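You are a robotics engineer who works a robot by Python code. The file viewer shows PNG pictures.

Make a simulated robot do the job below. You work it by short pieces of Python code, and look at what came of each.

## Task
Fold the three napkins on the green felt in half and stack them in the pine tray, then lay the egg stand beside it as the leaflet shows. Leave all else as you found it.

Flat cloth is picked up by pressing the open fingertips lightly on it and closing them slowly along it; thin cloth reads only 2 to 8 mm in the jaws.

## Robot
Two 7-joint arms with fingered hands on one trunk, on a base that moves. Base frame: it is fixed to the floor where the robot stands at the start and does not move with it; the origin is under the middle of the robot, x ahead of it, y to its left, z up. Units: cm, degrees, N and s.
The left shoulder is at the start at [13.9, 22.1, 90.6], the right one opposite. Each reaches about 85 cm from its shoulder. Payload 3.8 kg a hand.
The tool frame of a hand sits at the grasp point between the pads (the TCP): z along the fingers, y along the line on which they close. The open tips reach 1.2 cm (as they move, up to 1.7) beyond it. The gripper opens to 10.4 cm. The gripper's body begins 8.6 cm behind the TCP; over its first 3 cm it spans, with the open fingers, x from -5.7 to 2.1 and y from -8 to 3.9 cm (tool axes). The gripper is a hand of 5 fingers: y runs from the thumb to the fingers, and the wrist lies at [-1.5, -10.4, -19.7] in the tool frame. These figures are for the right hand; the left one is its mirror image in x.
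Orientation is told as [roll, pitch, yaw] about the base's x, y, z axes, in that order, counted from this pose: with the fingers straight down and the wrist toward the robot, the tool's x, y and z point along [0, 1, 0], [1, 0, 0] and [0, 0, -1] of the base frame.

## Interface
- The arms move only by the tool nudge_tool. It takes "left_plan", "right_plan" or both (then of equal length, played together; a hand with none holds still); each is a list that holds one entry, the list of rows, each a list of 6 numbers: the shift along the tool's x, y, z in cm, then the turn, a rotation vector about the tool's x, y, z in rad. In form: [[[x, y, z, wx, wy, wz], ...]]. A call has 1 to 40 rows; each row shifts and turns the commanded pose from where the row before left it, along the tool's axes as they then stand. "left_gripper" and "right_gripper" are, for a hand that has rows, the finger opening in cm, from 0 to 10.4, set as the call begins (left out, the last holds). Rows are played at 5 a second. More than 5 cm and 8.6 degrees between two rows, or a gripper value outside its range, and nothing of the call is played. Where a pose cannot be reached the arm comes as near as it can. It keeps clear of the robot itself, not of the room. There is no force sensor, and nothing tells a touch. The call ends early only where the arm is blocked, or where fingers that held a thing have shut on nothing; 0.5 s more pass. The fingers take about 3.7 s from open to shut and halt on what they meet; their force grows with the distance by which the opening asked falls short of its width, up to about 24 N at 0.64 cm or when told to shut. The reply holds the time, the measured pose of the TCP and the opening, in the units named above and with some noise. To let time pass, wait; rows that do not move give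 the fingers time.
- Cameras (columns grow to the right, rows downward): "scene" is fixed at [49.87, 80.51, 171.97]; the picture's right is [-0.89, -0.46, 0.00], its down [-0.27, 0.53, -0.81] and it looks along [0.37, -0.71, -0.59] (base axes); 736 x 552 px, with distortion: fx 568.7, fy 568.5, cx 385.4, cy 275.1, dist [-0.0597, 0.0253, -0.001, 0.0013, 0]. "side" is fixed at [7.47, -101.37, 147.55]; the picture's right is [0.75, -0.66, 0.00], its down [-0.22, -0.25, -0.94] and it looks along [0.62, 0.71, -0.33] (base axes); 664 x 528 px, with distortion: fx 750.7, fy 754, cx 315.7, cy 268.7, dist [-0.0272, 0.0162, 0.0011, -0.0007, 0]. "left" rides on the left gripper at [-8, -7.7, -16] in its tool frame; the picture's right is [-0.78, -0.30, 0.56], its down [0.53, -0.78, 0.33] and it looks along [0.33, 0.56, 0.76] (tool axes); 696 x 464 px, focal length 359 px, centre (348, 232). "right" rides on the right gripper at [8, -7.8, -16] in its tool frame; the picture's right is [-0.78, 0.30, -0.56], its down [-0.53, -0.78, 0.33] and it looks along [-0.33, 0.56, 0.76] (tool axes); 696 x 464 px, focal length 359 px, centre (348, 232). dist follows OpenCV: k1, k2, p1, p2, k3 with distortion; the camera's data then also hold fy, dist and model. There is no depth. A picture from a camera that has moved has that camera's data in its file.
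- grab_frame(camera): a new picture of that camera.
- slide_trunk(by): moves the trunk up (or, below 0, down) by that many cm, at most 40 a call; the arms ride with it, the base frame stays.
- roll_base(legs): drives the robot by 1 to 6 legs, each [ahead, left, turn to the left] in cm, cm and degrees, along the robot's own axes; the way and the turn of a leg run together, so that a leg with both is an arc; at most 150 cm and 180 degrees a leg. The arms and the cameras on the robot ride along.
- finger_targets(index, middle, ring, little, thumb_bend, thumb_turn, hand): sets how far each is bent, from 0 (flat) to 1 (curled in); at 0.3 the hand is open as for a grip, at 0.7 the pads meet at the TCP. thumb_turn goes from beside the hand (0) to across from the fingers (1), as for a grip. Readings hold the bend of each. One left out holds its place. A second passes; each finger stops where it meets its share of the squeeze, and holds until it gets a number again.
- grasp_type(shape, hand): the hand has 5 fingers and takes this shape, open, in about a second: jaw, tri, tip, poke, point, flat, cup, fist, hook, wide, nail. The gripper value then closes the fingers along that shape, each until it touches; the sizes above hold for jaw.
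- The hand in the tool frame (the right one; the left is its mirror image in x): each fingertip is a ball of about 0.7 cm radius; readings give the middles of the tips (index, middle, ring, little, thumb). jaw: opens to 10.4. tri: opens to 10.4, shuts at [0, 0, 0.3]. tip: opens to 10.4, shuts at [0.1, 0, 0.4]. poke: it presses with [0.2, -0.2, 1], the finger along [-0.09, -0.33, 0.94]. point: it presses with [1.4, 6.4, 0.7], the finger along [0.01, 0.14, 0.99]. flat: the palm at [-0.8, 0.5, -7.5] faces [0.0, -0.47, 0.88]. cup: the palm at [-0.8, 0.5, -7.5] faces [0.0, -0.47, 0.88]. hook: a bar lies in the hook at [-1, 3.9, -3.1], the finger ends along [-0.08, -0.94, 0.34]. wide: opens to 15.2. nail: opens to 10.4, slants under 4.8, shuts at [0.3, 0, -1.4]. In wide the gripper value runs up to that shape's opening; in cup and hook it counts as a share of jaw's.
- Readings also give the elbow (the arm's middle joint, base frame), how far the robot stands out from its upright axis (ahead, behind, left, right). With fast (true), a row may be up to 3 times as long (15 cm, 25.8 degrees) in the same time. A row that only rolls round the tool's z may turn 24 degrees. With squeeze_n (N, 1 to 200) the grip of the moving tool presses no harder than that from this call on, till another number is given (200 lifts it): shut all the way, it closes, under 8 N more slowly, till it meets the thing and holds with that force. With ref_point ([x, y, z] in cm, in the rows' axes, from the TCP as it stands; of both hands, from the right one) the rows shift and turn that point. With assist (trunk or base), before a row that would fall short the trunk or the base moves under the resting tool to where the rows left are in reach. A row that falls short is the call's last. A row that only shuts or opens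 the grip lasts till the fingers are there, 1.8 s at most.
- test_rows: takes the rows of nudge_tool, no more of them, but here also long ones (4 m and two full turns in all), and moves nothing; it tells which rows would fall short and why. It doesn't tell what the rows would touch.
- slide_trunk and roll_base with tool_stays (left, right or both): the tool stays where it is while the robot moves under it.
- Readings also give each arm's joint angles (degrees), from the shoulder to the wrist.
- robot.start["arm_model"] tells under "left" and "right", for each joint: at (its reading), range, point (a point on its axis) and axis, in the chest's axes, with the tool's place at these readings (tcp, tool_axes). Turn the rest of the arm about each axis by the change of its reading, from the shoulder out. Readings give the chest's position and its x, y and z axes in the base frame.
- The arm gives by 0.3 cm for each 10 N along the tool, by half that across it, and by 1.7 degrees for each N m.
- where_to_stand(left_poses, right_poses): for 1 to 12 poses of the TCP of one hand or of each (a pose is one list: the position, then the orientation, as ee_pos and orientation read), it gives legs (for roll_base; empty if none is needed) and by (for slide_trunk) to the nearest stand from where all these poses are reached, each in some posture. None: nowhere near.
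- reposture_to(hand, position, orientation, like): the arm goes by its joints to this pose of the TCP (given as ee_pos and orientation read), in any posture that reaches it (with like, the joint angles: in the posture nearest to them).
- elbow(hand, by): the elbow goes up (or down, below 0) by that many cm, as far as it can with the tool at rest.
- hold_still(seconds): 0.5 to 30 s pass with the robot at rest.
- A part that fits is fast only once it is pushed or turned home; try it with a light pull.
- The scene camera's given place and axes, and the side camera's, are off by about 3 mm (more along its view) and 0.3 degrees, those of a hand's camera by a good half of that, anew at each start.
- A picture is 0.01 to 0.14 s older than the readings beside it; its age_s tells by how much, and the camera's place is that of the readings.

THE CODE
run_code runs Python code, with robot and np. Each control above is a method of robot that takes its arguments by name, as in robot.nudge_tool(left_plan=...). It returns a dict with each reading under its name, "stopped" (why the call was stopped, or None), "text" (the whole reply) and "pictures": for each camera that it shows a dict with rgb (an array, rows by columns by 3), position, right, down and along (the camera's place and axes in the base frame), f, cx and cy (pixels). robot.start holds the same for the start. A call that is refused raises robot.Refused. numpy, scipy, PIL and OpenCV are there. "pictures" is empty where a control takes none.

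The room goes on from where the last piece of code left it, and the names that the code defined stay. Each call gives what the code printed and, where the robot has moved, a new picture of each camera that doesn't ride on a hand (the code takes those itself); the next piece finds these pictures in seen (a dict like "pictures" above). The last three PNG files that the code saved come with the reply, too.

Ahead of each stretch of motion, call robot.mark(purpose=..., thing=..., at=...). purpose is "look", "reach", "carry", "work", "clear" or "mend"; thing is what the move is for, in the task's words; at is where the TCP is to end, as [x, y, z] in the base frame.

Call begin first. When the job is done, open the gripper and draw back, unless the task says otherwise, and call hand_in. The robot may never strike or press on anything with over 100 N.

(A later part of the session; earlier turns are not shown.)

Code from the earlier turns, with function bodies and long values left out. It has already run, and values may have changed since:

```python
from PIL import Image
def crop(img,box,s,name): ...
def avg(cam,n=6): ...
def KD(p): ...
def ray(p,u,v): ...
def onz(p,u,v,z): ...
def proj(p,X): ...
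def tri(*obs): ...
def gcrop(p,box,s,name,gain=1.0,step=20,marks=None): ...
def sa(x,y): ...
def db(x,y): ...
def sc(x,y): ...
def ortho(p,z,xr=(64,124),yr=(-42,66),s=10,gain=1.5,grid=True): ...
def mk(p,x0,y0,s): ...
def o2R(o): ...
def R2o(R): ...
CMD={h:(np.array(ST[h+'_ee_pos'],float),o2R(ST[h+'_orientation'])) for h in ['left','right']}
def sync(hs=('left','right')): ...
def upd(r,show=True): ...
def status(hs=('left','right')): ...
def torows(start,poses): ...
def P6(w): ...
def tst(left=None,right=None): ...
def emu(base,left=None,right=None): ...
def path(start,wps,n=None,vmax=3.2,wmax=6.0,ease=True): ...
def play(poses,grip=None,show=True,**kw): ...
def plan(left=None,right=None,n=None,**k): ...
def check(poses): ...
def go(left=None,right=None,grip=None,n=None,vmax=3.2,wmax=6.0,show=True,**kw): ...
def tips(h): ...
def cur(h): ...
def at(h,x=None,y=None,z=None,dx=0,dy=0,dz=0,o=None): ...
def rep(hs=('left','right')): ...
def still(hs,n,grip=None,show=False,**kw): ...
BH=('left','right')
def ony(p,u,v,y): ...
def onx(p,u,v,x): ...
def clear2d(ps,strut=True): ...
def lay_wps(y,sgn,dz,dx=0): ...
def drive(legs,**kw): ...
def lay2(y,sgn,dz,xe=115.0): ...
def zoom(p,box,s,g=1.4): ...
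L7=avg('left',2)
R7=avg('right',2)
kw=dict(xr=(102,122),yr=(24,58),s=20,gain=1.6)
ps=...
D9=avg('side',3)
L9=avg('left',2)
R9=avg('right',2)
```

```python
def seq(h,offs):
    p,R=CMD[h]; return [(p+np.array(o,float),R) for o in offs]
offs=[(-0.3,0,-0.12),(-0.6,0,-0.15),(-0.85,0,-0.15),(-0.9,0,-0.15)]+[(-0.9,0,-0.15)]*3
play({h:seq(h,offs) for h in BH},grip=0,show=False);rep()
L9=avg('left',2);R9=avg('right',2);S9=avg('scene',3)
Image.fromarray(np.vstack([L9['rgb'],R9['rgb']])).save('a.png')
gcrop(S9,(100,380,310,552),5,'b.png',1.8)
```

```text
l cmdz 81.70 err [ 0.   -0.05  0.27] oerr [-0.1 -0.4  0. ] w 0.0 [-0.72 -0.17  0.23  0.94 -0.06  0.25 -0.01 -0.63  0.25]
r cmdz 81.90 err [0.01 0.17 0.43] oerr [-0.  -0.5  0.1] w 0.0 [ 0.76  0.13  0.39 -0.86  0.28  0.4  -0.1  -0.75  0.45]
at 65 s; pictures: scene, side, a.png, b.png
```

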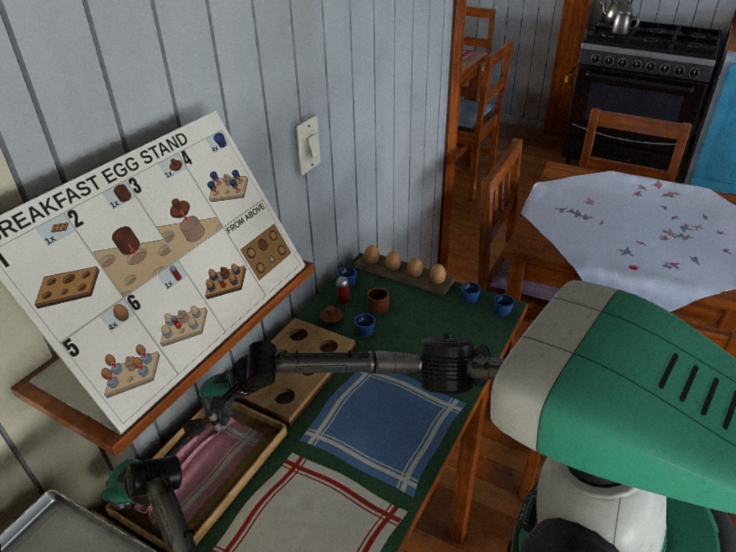

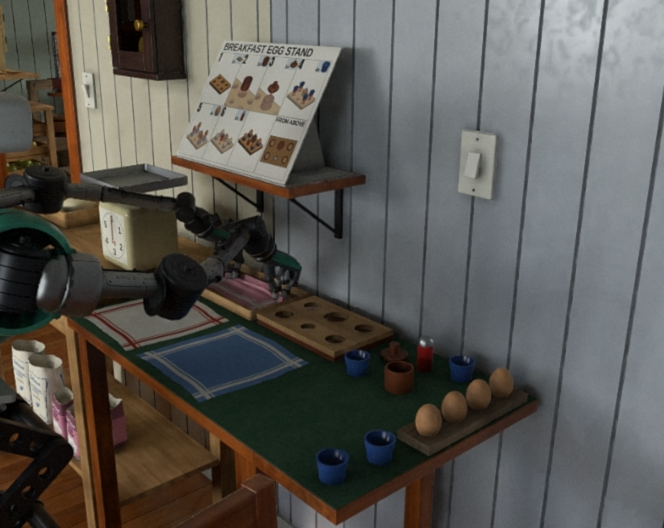

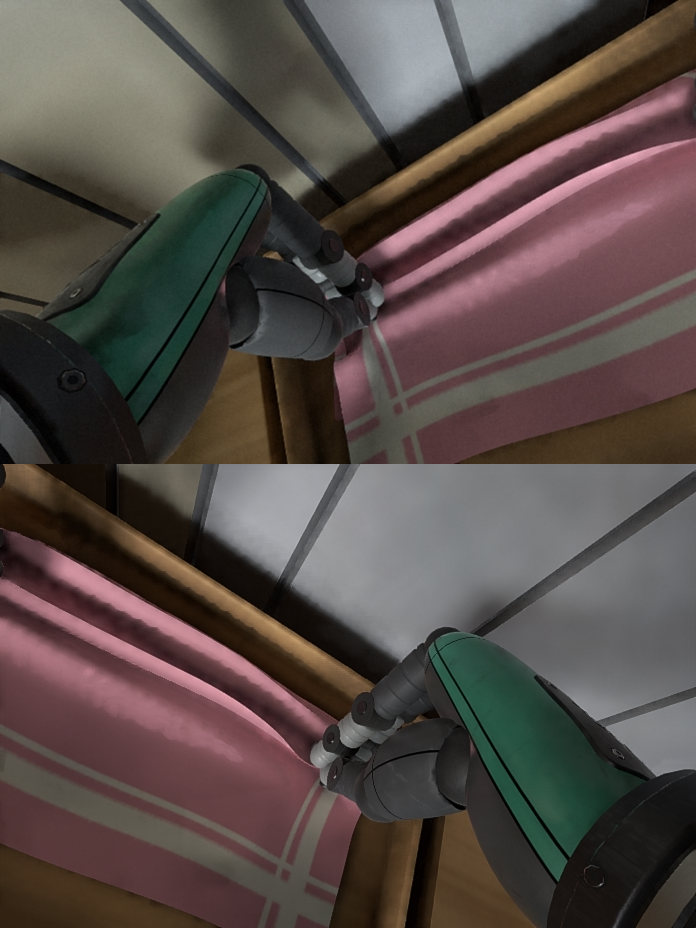

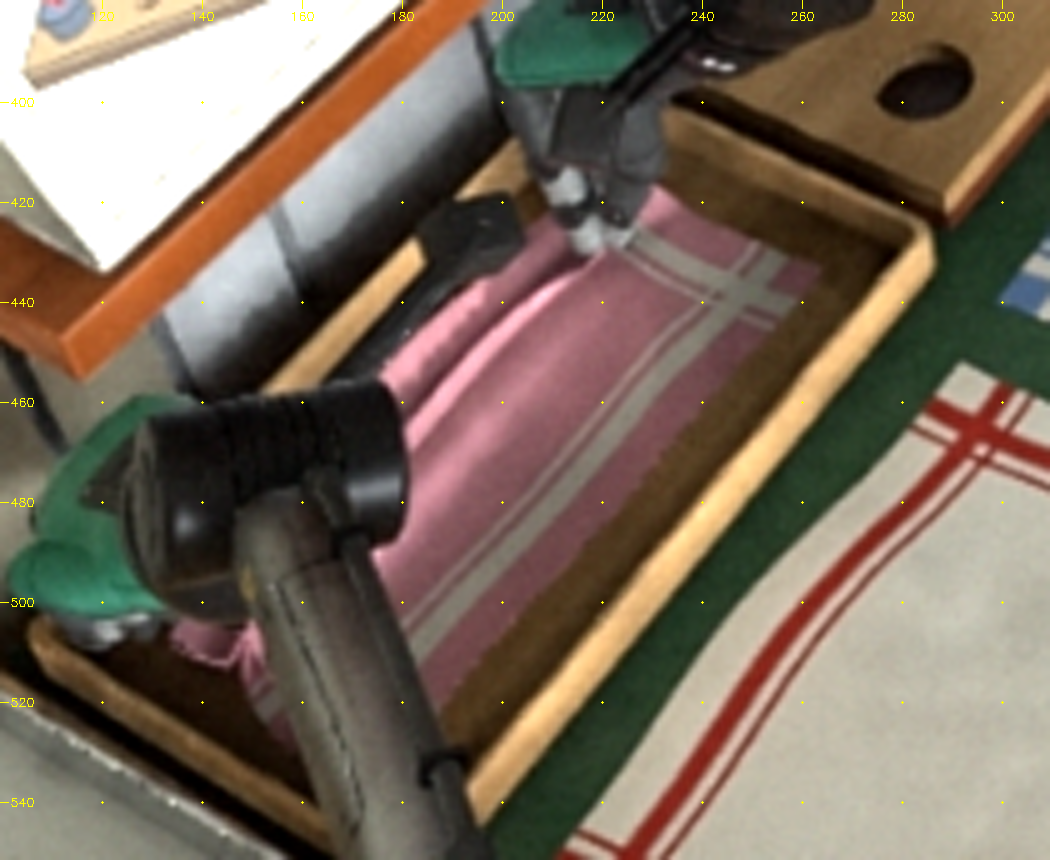

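```python
def up2(y,sgn,dz):
    r=-6*sgn
    return [[112.2,y,84+dz,r,-8,0],[108.5,y,89+dz,r,-24,0],[104.5,y,93.5+dz,r,-34,0],[102.2,y,97.2+dz,r,-38,0]]
ps=plan(left=up2(50.2,1,0),right=up2(31.3,-1,0.25),vmax=1.8,wmax=4)
print(len(ps['left']),clear2d(ps['left']),check(ps))
play(ps);rep()
L10=avg('left',2);R10=avg('right',2);S10=avg('scene',4);D10=avg('side',4)
Image.fromarray(np.vstack([L10['rgb'],R10['rgb']])).save('a.png')
gcrop(S10,(140,380,310,552),5,'b.png',1.4)
gcrop(D10,(170,220,280,320),8,'c.png',1.4,step=10)
```

```text
17 (np.float64(2.751381208087352), 'wall', 0) True
t 69.2 stopped None base [38.25, 33.56, -0.1]
  left [102.29  50.3   97.16] [ -6.2 -37.6   0.2] w 0.0 err [ 0.09  0.1  -0.04] elbow [ 61.91  79.62 109.7 ]
  right [102.24  31.38  97.44] [  5.9 -37.8   0.1] w 0.0 err [ 0.04  0.08 -0.01] elbow [69.17 -0.49 95.71]
l cmdz 97.20 err [ 0.09  0.1  -0.04] oerr [-0.2  0.4  0.2] w 0.0 [-0.83 -0.34  0.19  0.94 -0.06  0.25 -0.01 -0.63  0.25]
r cmdz 97.45 err [ 0.04  0.08 -0.01] oerr [-0.1  0.2  0.1] w 0.0 [ 0.9  -0.23  0.25 -0.91  0.22  0.42 -0.11 -0.58  0.35]
at 70 s; pictures: scene, side, a.png, b.png, c.png
```

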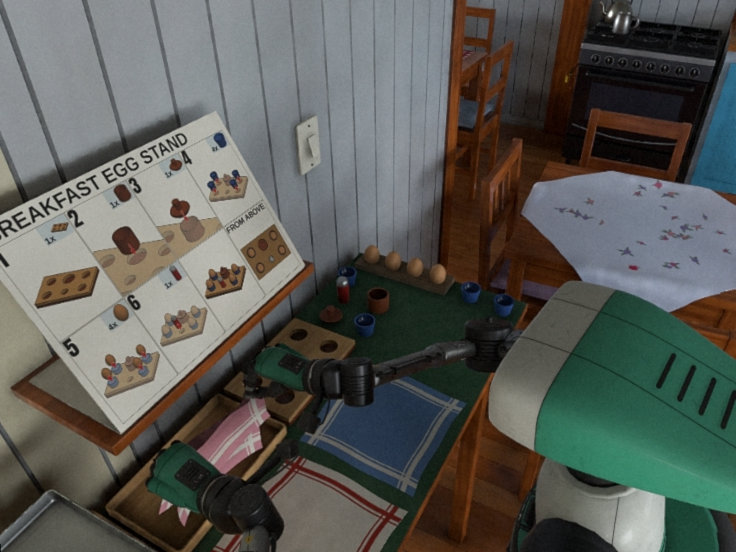

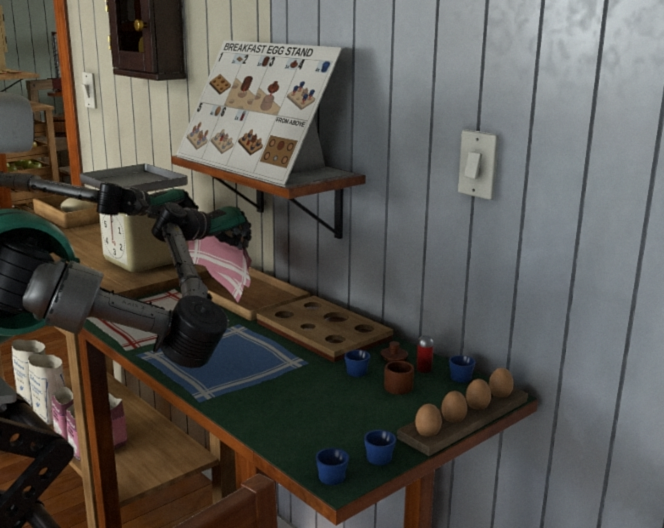

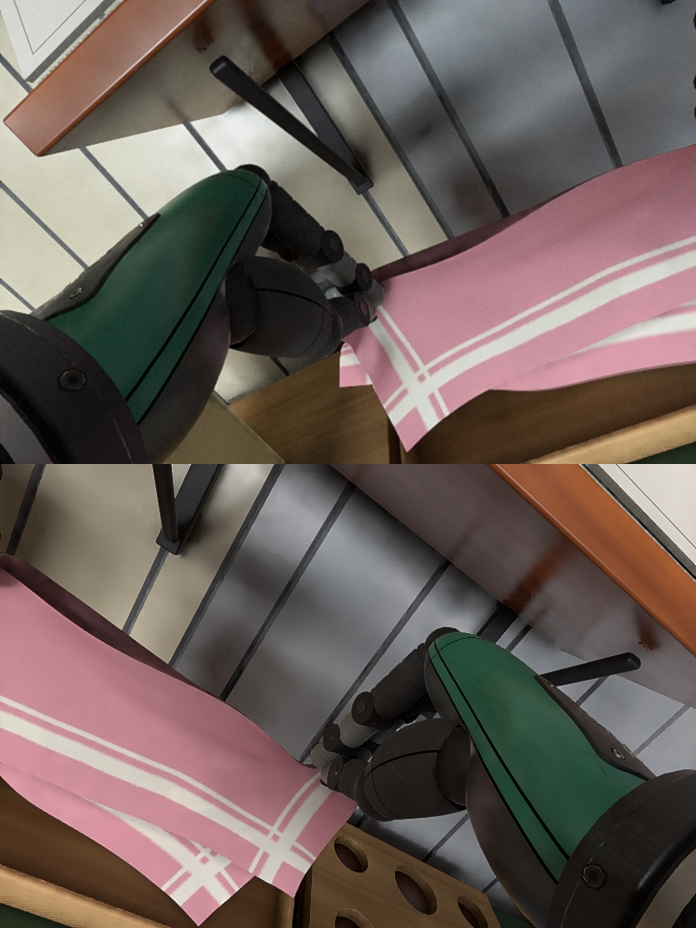

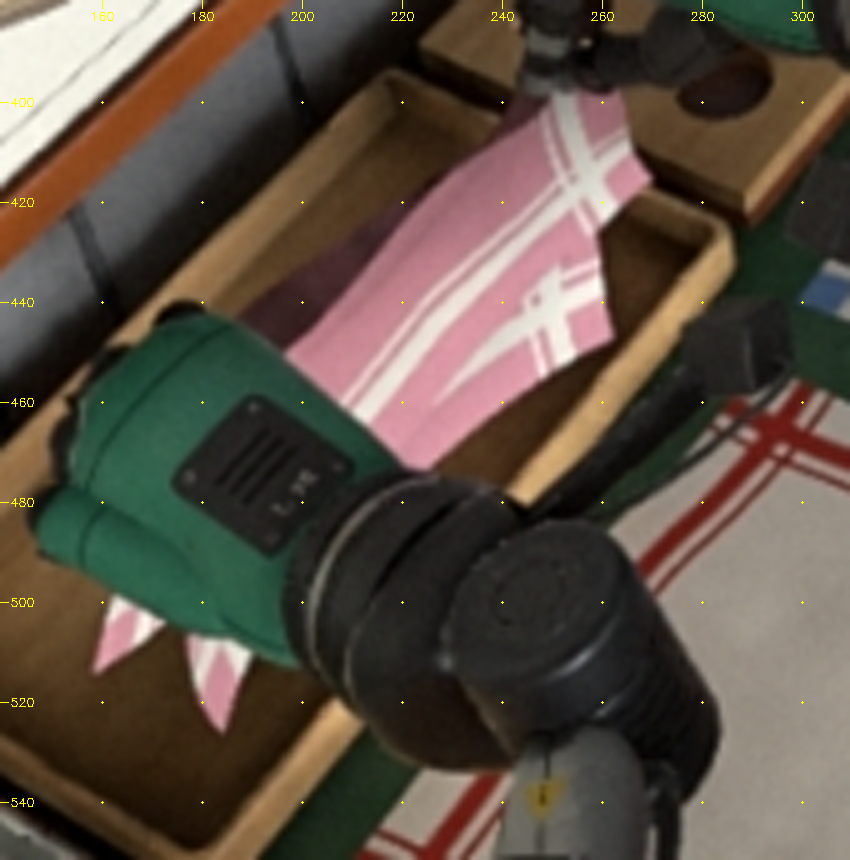

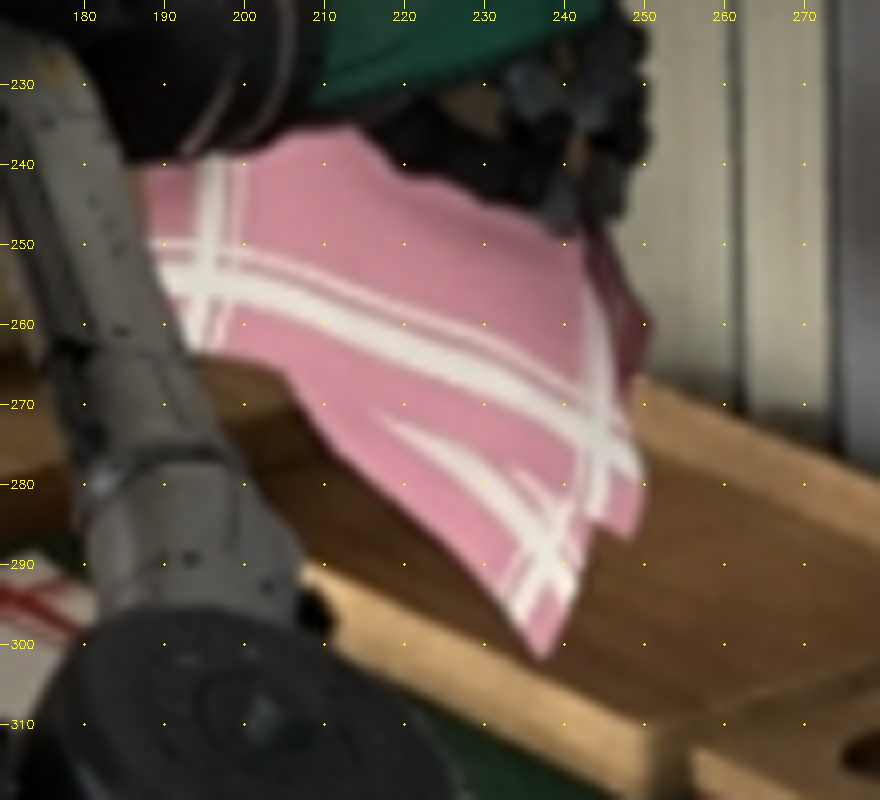

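```python
s10=mk(S10,140,380,5); d10=mk(D10,170,220,8)
C={'near right':tri(s10(653,178),d10(630,542),(R10,293,432)),'near left':tri(s10(222,735),(L10,408,452)),
'far right':tri(s10(612,338),d10(542,660),(R10,199,462)),'far left':tri(s10(95,673),(L10,340,386)),
'cross nr':tri(s10(588,180),d10(597,437),(R10,278,378)),'cross fr':tri(s10(552,315),d10(548,545),(R10,200,410)),'cross nl':tri(d10(205,285),(L10,413,395))}
for k,v in C.items():
    h='left' if v[0][1]>41 else 'right'
    pin=tips(h)[[0,1,4]].mean(0)
    print(k,v,'from pinch',v[0]-pin,np.linalg.norm(v[0]-pin))
```

```text
near right (array([101.69,  28.39,  87.56]), [0.15, 0.36, 0.42]) from pinch [-0.61 -2.98 -9.49] 9.964426087782313
near left (array([100.53,  52.88,  87.34]), [0.2, 0.2]) from pinch [-1.63  2.58 -9.43] 9.910248492542337
far right (array([101.33,  32.39,  82.81]), [0.11, 0.34, 0.39]) from pinch [ -0.97   1.02 -14.24] 14.3068740724234
far left (array([102.53,  54.75,  92.09]), [0.17, 0.17]) from pinch [ 0.37  4.44 -4.68] 6.4659058630119635
cross nr (array([102.47,  30.99,  89.92]), [0.25, 0.42, 0.61]) from pinch [ 0.18 -0.38 -7.13] 7.143596692800639
cross fr (array([102.55,  33.96,  85.48]), [0.22, 0.13, 0.34]) from pinch [  0.26   2.58 -11.56] 11.851936445686611
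cross nl (array([102.21,  51.15,  89.35]), [0.26, 0.26]) from pinch [ 0.05  0.84 -7.41] 7.460903640402649
at 70 s; pictures: none, as the robot has not moved
```

```python
robot.mark(purpose='mend',thing='pink napkin (spread it on the felt again)',at=[87.5,-4.6,82.3])
ps=plan(left=[[98,49,98,-6,-36,0],[90,41,98,-6,-20,0],[85,25,96.6,-6,-5,0]],right=[[98,30,98.25,6,-36,0],[90,22,98.25,6,-20,0],[85,6,96.85,6,-5,0]],vmax=3.0,wmax=5)
print(len(ps['left']),clear2d(ps['left']),check(ps))
play(ps)
drive([[0,-29.5,0]])
```

```text
16 (np.float64(4.428876947930914), 'shelf', 1) True
t 73.3 stopped None base [38.25, 33.56, -0.1]
  left [85.02 25.04 96.6 ] [-6.1 -5.1  0.1] w 0.0 err [0.02 0.04 0.  ] elbow [ 72.79  61.47 116.  ]
  right [85.02  6.07 96.83] [ 5.9 -5.1  0.3] w 0.0 err [ 0.02  0.07 -0.02] elbow [ 47.92 -18.01 108.89]
t 76.0 stopped None base [38.15, 4.16, 0.0]
  left [84.98 -3.91 96.6 ] [-6.2 -5.2  0.1] w 0.0 err [0. 0. 0.] elbow [ 72.8   32.51 115.99]
  right [ 84.9  -22.91  96.88] [ 5.8 -5.1  0.2] w 0.0 err [0. 0. 0.] elbow [ 47.8  -47.09 108.8 ]
at 76 s; pictures: scene, side
```

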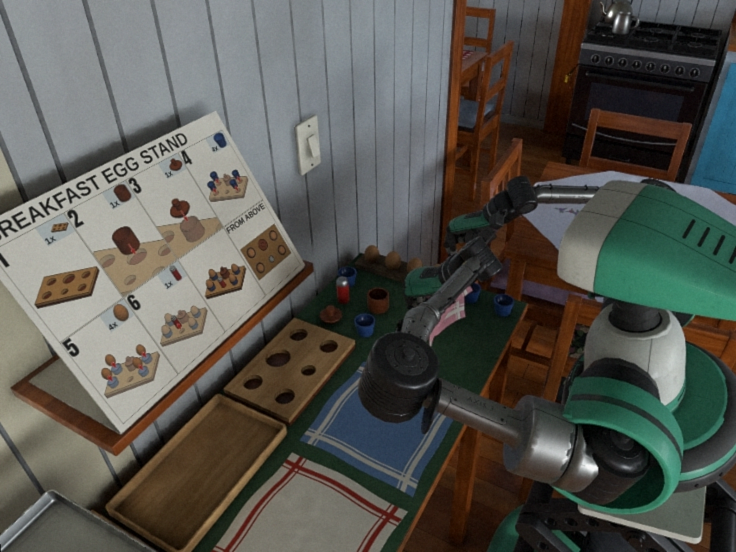

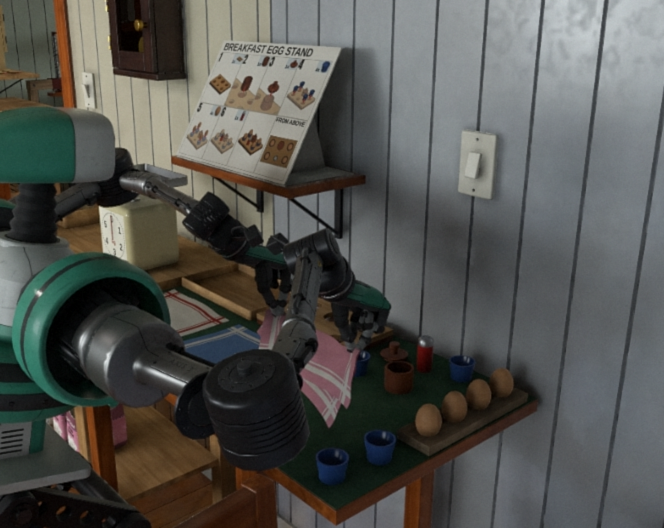

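```python
def both(ws,yl,yr,dzr=0.25,yaw=0,dxr=0):
    return dict(left=[[x,yl,z,-6,p,yaw] for x,z,p in ws],right=[[x+dxr,yr,z+dzr,6,p,yaw] for x,z,p in ws])
go(**both([(83,94.3,-5),(79,91.6,-5),(76.8,91.0,-5),(78.3,89.6,-5),(83,85.6,-3),(87.3,82.0,0)],-4.5,-23.5),vmax=1.7)
robot.mark(purpose='mend',thing='pink napkin (let go to take its hem)',at=[84,-4.5,85])
still(BH,5,grip=3.4)
go(left=[at('left',dx=-0.3,dz=2.0),at('left',x=80,z=85)],right=[at('right',dx=-0.3,dz=2.0),at('right',x=80,z=85.25)],vmax=2.0)
L11=avg('left',2);R11=avg('right',2);S11=avg('scene',3)
kw=dict(xr=(68,102),yr=(-32,4),s=20,gain=1.3)
Image.fromarray(np.vstack([np.hstack([ortho(L11,80.35,**kw),ortho(R11,80.65,**kw)]),np.hstack([ortho(S11,80.3,**kw),ortho(avg('side',2),80.3,**kw)])])).save('a.png')
```

```text
right hand would fall short: row 8, 9 (row 8: joint 4 at its end (1 is at the shoulder); short by 1.7 cm and 0.0 degrees; another posture of the arm reaches the last pose; with assist the robot looks for a place from which the rows are in reach)
left fingertips at the last pose, as now bent (base frame): [[87.0, -5.4, 81.9], [87.3, -3.7, 81.6], [86.9, -1.4, 88.3], [86.8, -0.2, 88.6], [86.7, -4.6, 81.8]]
right fingertips at the last pose, as now bent (base frame): [[87.2, -22.7, 82.0], [87.6, -24.5, 81.7], [86.9, -26.8, 88.5], [86.8, -28.0, 88.8], [86.7, -23.7, 81.9]]
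Traceback (most recent call last):
  File "code40", line 4, in <module>
    go(**both([(83,94.3,-5),(79,91.6,-5),(76.8,91.0,-5),(78.3,89.6,-5),(83,85.6,-3),(87.3,82.0,0)],-4.5,-23.5),vmax=1.7)
    ~~^^^^^^^^^^^^^^^^^^^^^^^^^^^^^^^^^^^^^^^^^^^^^^^^^^^^^^^^^^^^^^^^^^^^^^^^^^^^^^^^^^^^^^^^^^^^^^^^^^^^^^^^^^^^^^^^^^
  File "code13", line 45, in go
    assert check(ps)
           ~~~~~^^^^
AssertionError
at 76 s; pictures: scene, side
```

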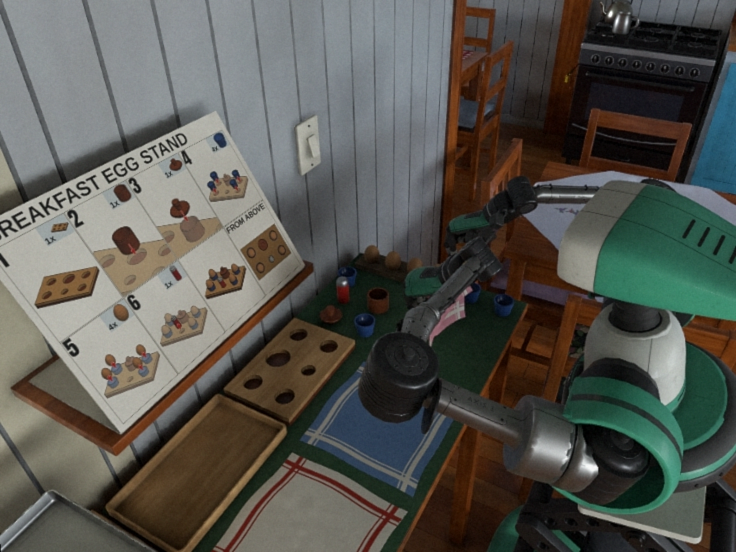

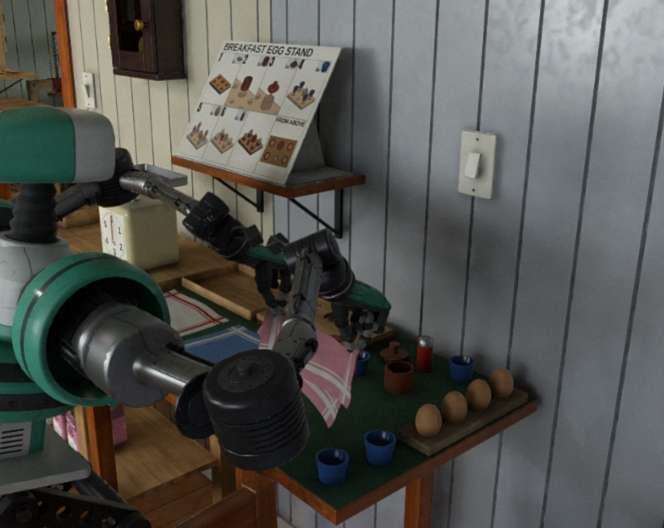

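```python
robot.mark(purpose='mend',thing='pink napkin (spread it on the felt again)',at=[89.3,-4.5,82])
go(**both([(84.5,94.3,-2),(81,91.6,2),(78.8,91.0,3),(80.3,89.6,2),(85,85.6,0),(89.3,82.0,0)],-4.5,-23.5),vmax=1.7)
robot.mark(purpose='mend',thing='pink napkin (let go to take its hem)',at=[81,-4.5,85])
still(BH,5,grip=3.4)
go(left=[at('left',dx=-0.3,dz=2.0),at('left',x=81,z=85)],right=[at('right',dx=-0.3,dz=2.0),at('right',x=81,z=85.25)],vmax=2.0)
L11=avg('left',2);R11=avg('right',2);S11=avg('scene',3)
kw=dict(xr=(68,102),yr=(-32,4),s=20,gain=1.3)
Image.fromarray(np.vstack([np.hstack([ortho(L11,80.35,**kw),ortho(R11,80.65,**kw)]),np.hstack([ortho(S11,80.3,**kw),ortho(avg('side',2),80.3,**kw)])])).save('a.png')
```

```text
t 80.2 stopped None base [38.15, 4.18, 0.0]
  left [89.33 -4.65 81.94] [-5.9  0.4  0. ] w 0.0 err [ 0.03 -0.15 -0.06] elbow [ 74.31  30.69 108.71]
  right [ 89.36 -23.6   82.22] [ 6.1  0.  -0.1] w 0.0 err [ 0.06 -0.1  -0.03] elbow [ 51.61 -45.6  100.91]
t 84.1 stopped None base [38.16, 4.18, 0.0]
  left [80.98 -4.58 85.  ] [-6.   0.3  0. ] w 3.46 err [-0.02 -0.08 -0.  ] elbow [ 74.1   31.12 110.79]
  right [ 80.96 -23.64  85.13] [6. 0. 0.] w 3.42 err [-0.04 -0.14 -0.12] elbow [ 45.38 -46.69 113.1 ]
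at 84 s; pictures: scene, side, a.png
```

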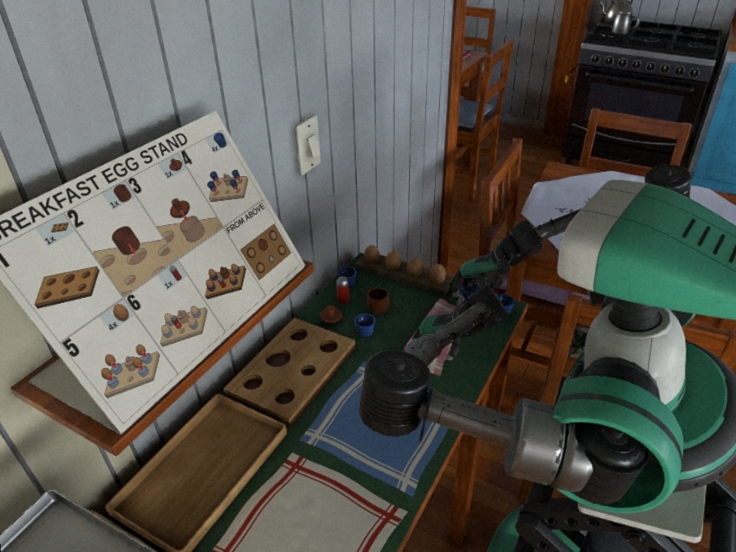

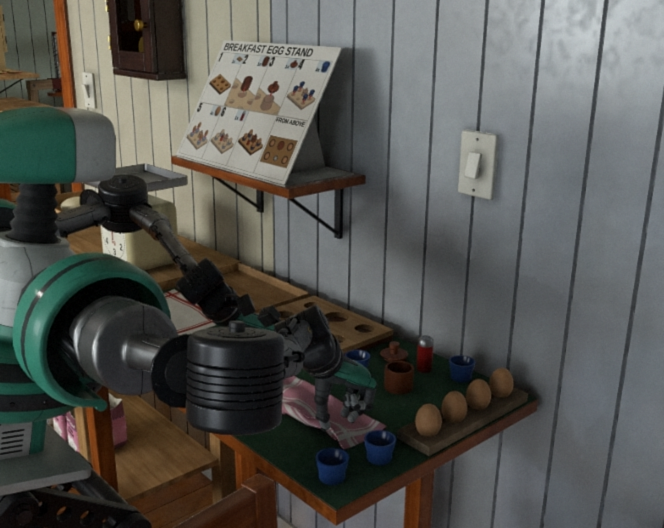

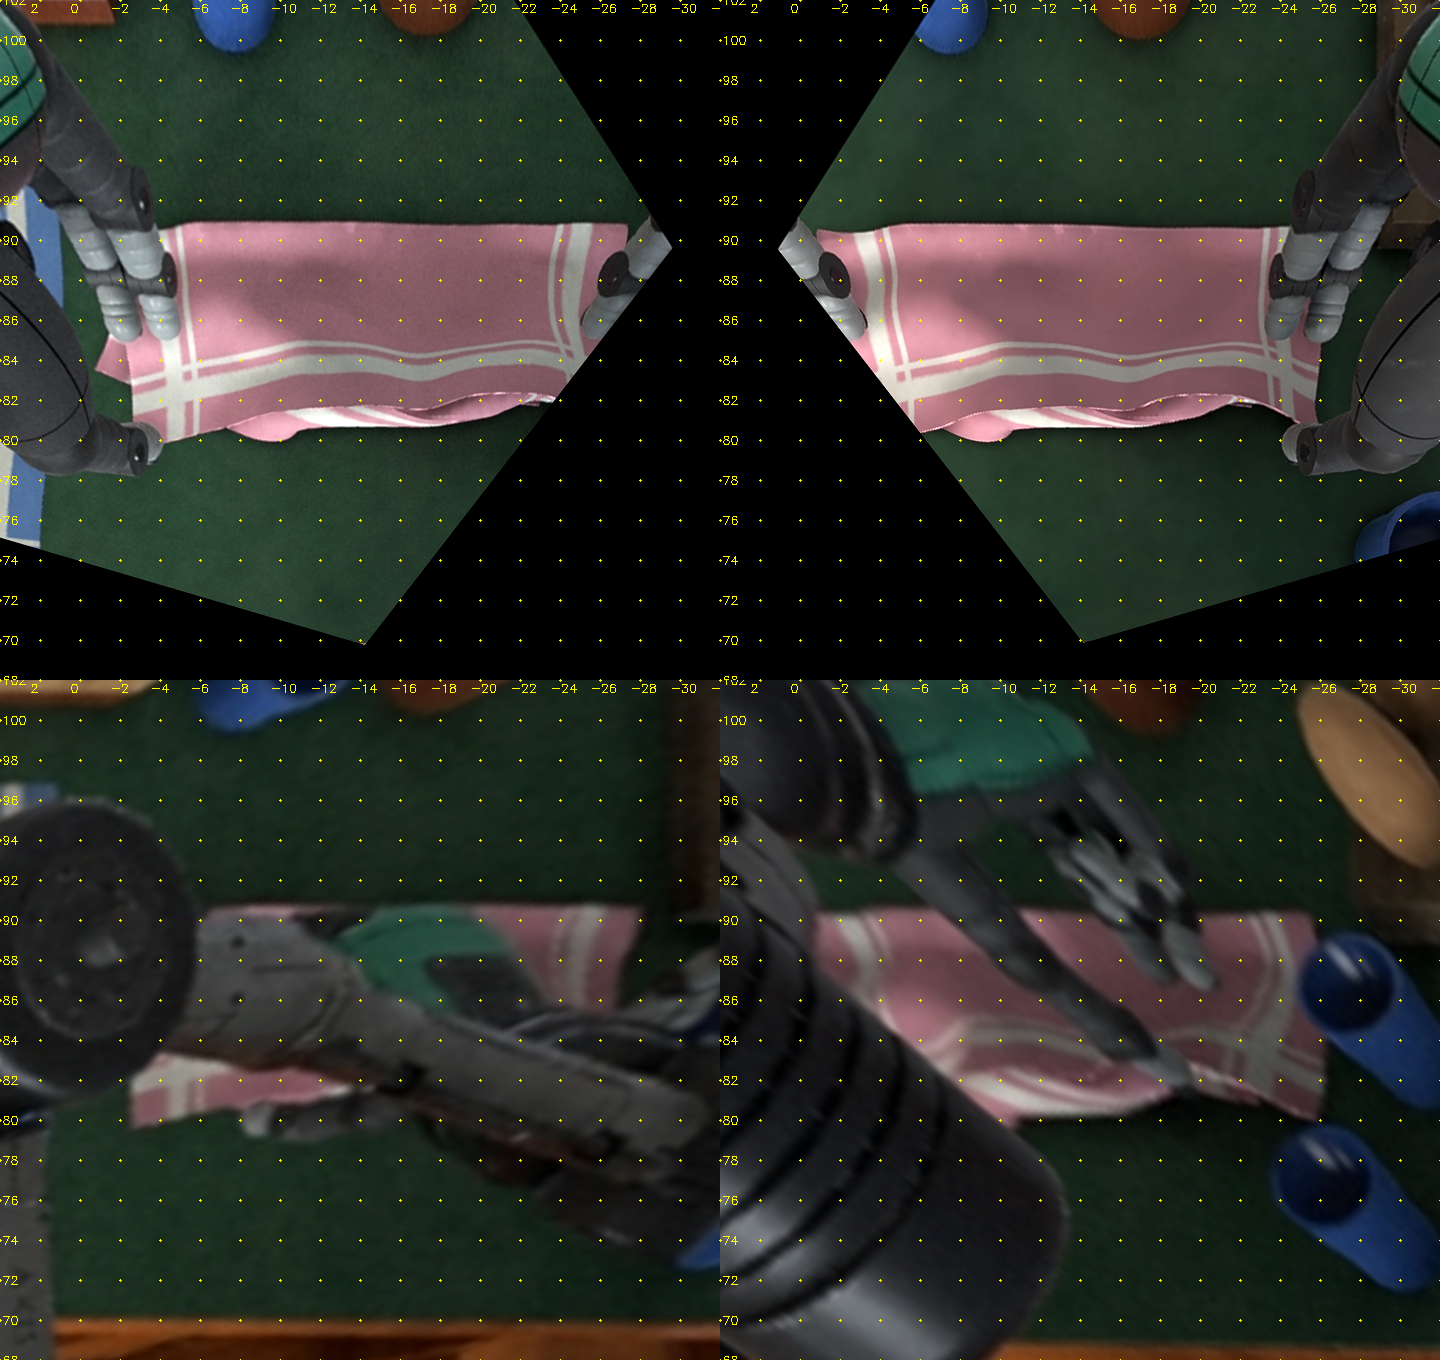

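```python
L11=avg('left',5);R11=avg('right',5);D11=avg('side',6)
Image.fromarray(np.vstack([zoom(L11,(300,150,696,400),3.3,1.3),zoom(R11,(0,150,396,400),3.3,1.3)])).save('a.png')
gcrop(D11,(270,370,400,460),9,'b.png',2.0,step=10)
```

```text
at 84 s; pictures: a.png, b.png
```

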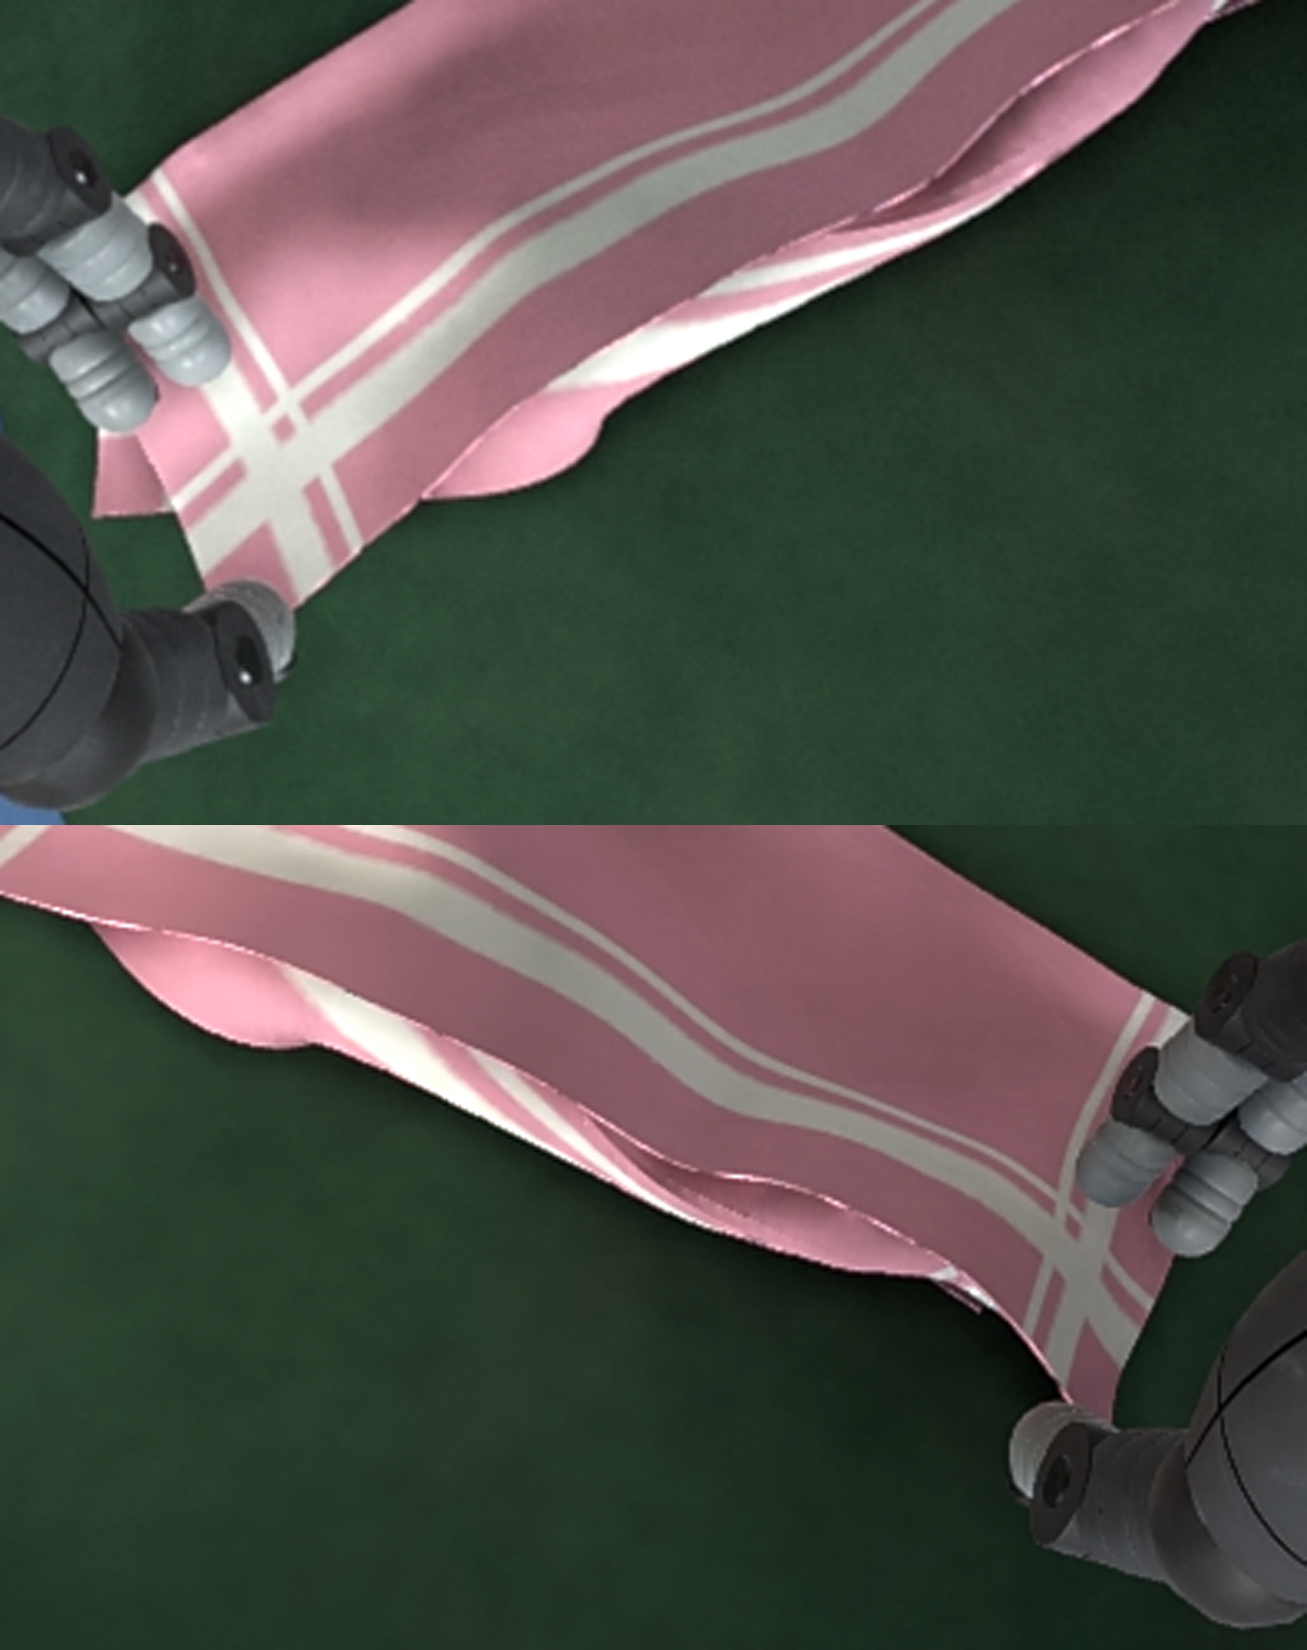

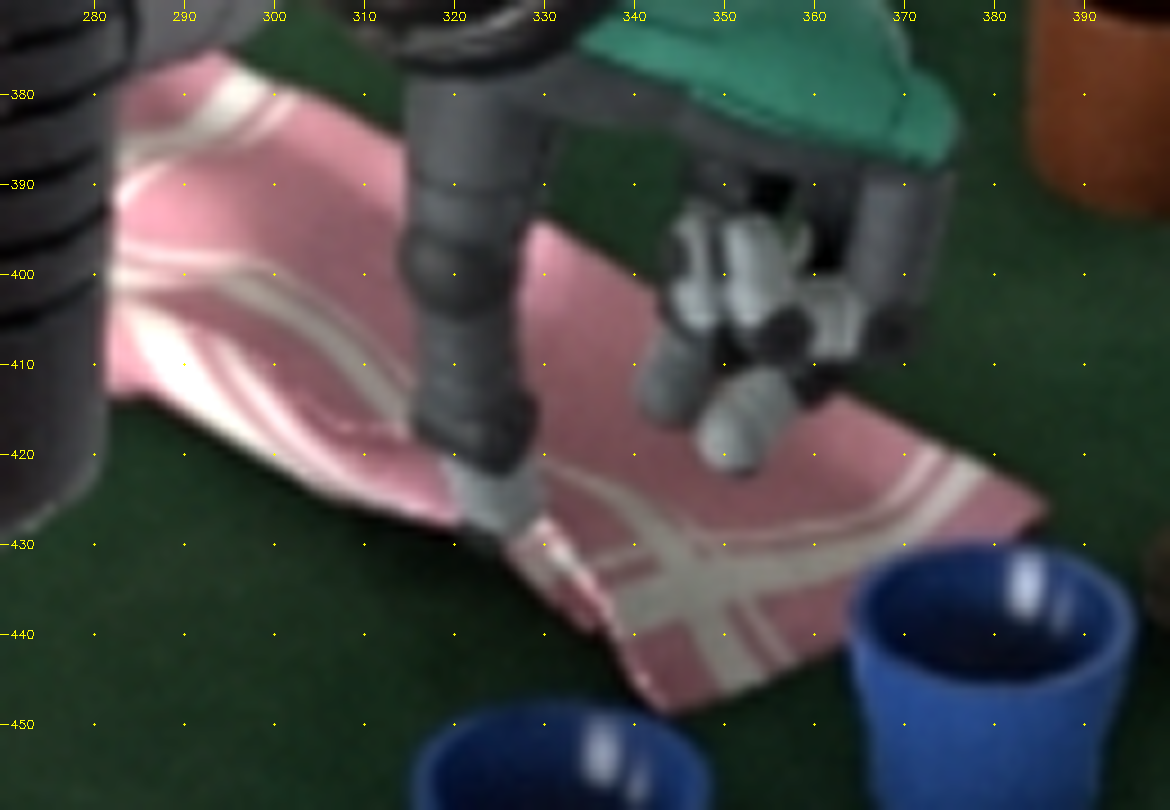

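```python
robot.mark(purpose='mend',thing='pink napkin (take its two corners)',at=[79.6,-3.4,81.2])
go(left=[[79.7,-3.5,83,-6,0,0],[79.6,-3.4,81.2,-6,0,0]],right=[[80.4,-25.0,83.2,6,0,0],[80.3,-25.1,81.45,6,0,0]],n=7,grip=2.2,show=False);rep()
L12=avg('left',2);R12=avg('right',2)
Image.fromarray(np.hstack([zoom(L12,(290,210,440,370),4),zoom(R12,(256,210,406,370),4)])).save('a.png')
```

```text
l cmdz 81.20 err [ 0.07 -0.09  0.23] oerr [-0.1  0.   0. ] w 2.17 [-0.96  1.81  0.38  0.84  1.81  0.32  0.02 -1.88  0.3 ]
r cmdz 81.45 err [ 0.1  -0.07  0.15] oerr [-0.  -0.3  0.1] w 2.32 [ 0.76  1.86  0.36 -0.97  1.61  0.32  0.05 -1.95  0.22]
at 86 s; pictures: scene, side, a.png
```

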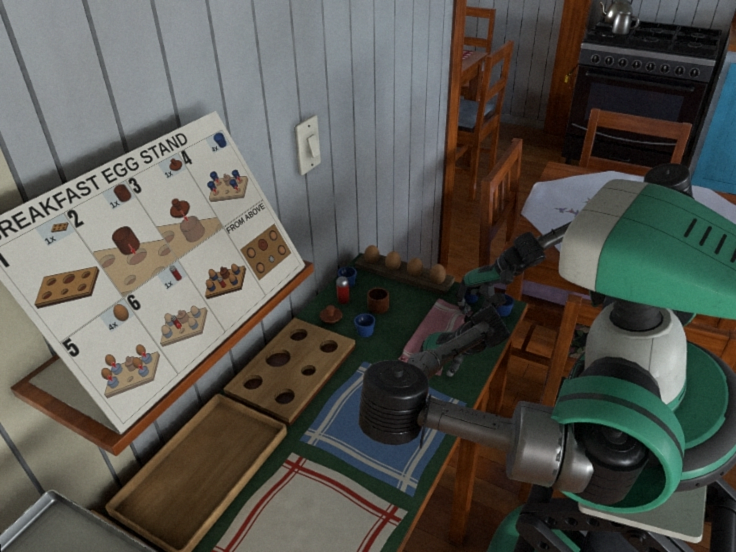

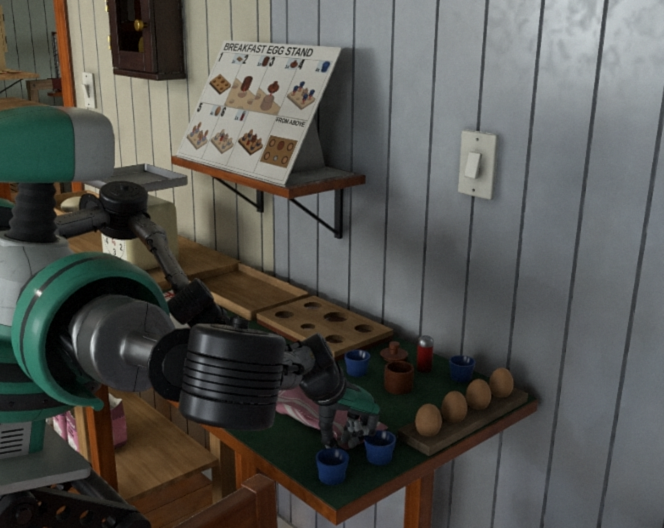

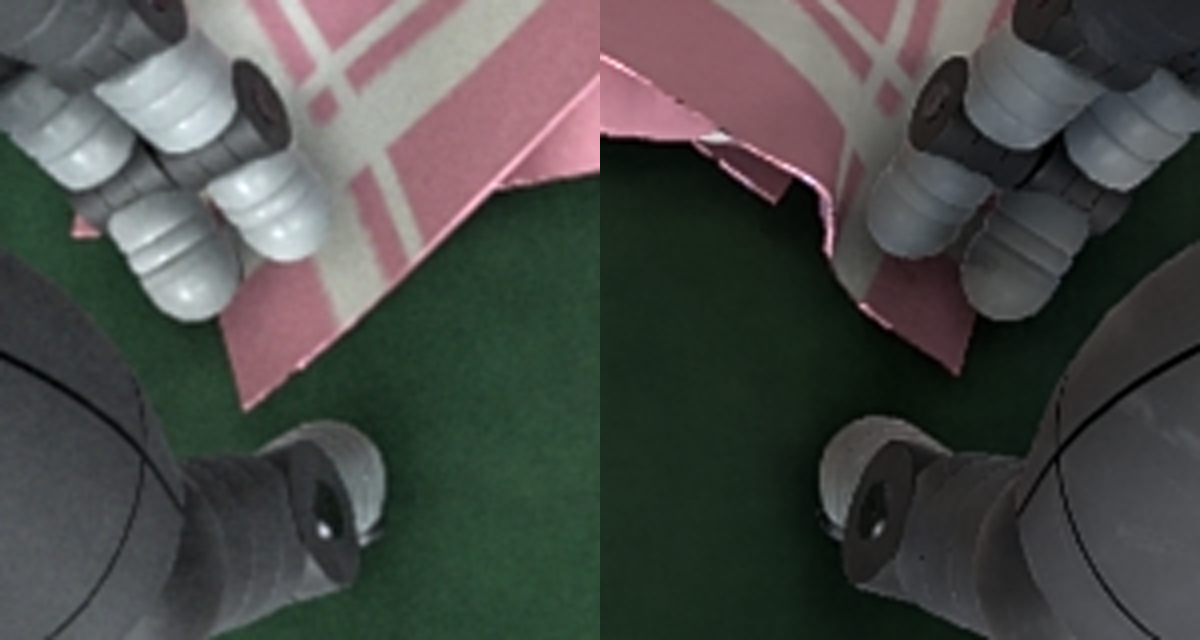

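```python
play({h:seq(h,[(0,0,-0.08)]*7) for h in BH},grip=0,show=False);rep()
L12=avg('left',1);R12=avg('right',1)
go(left=[at('left',dz=5,dx=-0.5)],right=[at('right',dz=5,dx=-1.0)],n=6,show=False);rep()
L13=avg('left',2);R13=avg('right',2)
Image.fromarray(np.hstack([zoom(L12,(290,210,440,370),4),zoom(R12,(256,210,406,370),4)])).save('a.png')
Image.fromarray(np.vstack([L13['rgb'],R13['rgb']])).save('b.png')
```

```text
l cmdz 81.12 err [ 0.   -0.14  0.22] oerr [-0.1 -0.2  0. ] w 0.0 [-0.87  0.08  0.42  0.93 -0.1   0.3  -0.03  0.04  0.28]
r cmdz 81.37 err [ 0.06 -0.17  0.19] oerr [-0.1 -0.2  0. ] w 0.0 [ 0.98 -0.02  0.32 -0.86 -0.18  0.23  0.16 -0.05  0.33]
l cmdz 86.12 err [-0.02 -0.08  0.01] oerr [0. 0. 0.] w 0.0 [-0.88  0.42  0.47  1.06  0.06  0.22 -0.19 -0.33  0.2 ]
r cmdz 86.37 err [ 0.05 -0.08 -0.04] oerr [-0.  0.  0.] w 0.0 [ 0.85  0.22  0.45 -0.85  0.04  0.2  -0.02 -0.44  0.35]
at 91 s; pictures: scene, side, a.png, b.png
```

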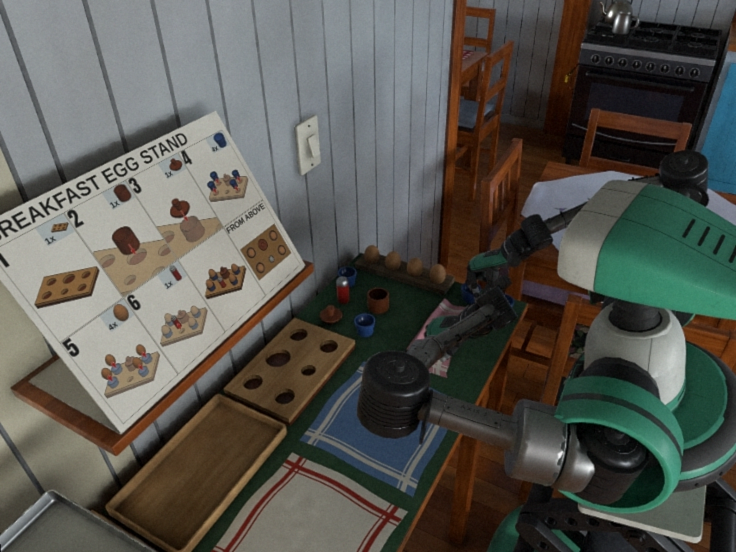

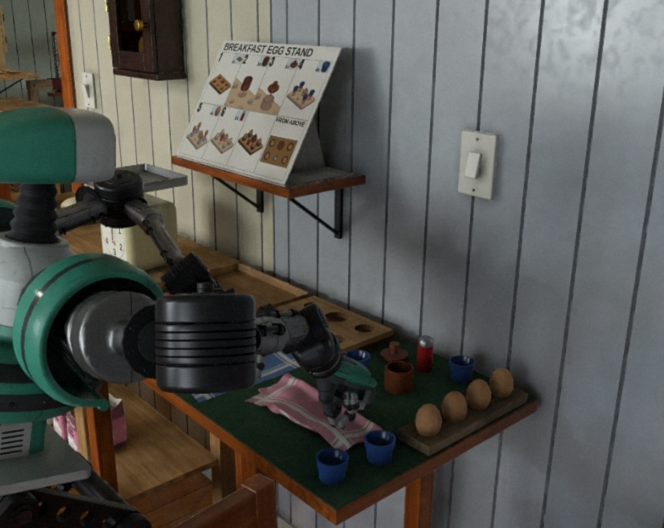

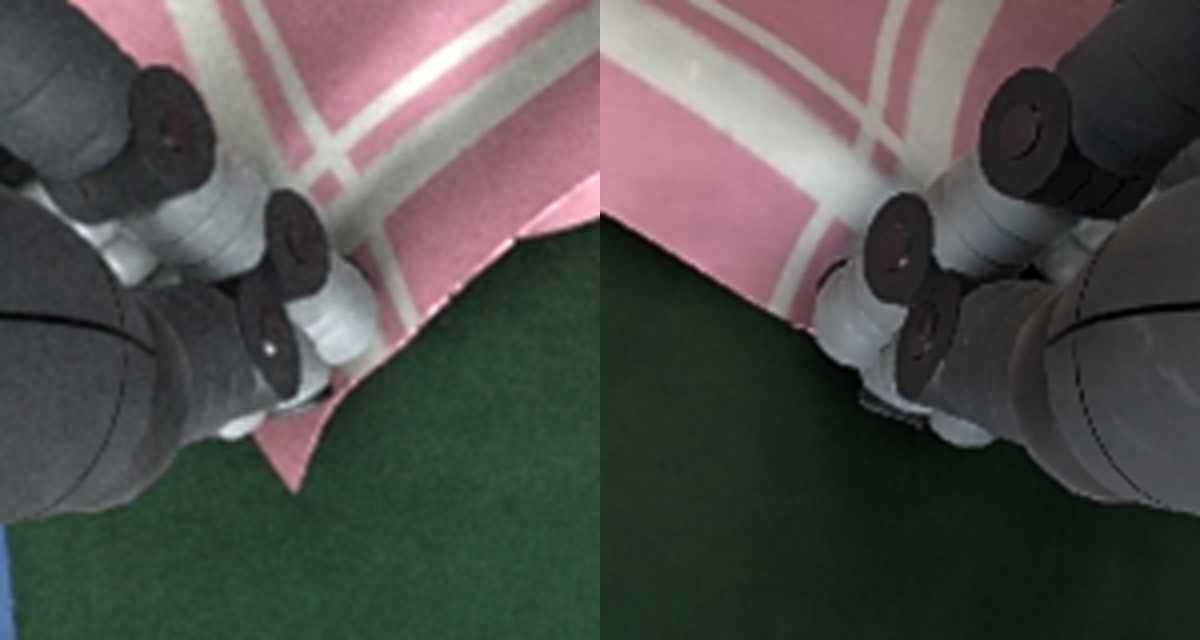

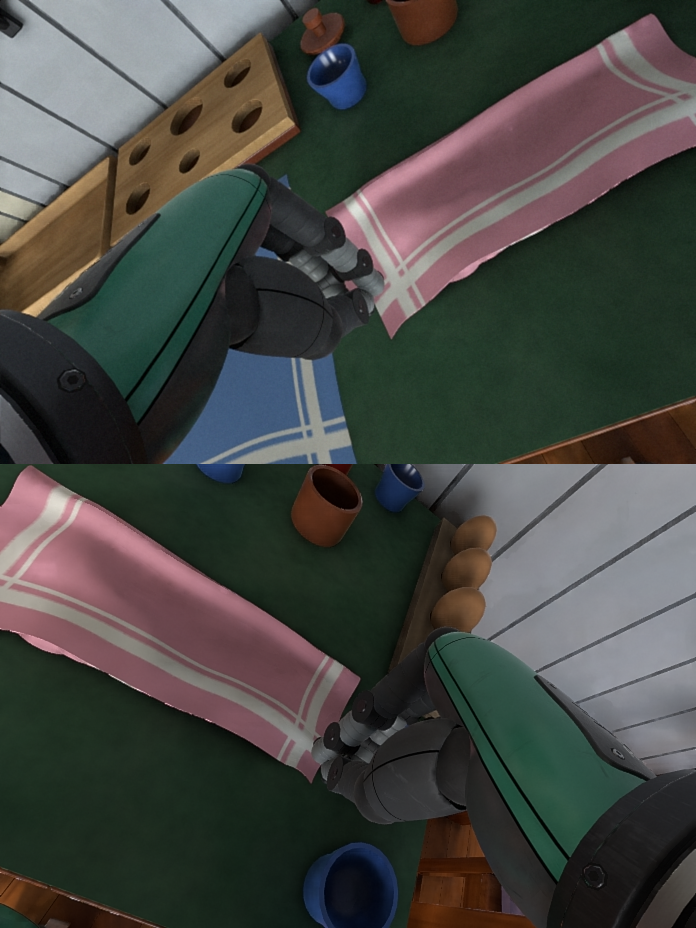

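```python
L13=avg('left',4);R13=avg('right',4);S13=avg('scene',4);D13=avg('side',4)
kw=dict(xr=(72,96),yr=(-32,4),s=20,gain=1.3)
Image.fromarray(np.vstack([np.hstack([ortho(L13,80.35,**kw),ortho(R13,80.65,**kw)]),np.hstack([ortho(S13,80.3,**kw),ortho(D13,80.3,**kw)])])).save('a.png')
gcrop(D13,(240,365,400,460),8,'b.png',2.0,step=10)
```

```text
at 91 s; pictures: a.png, b.png
```

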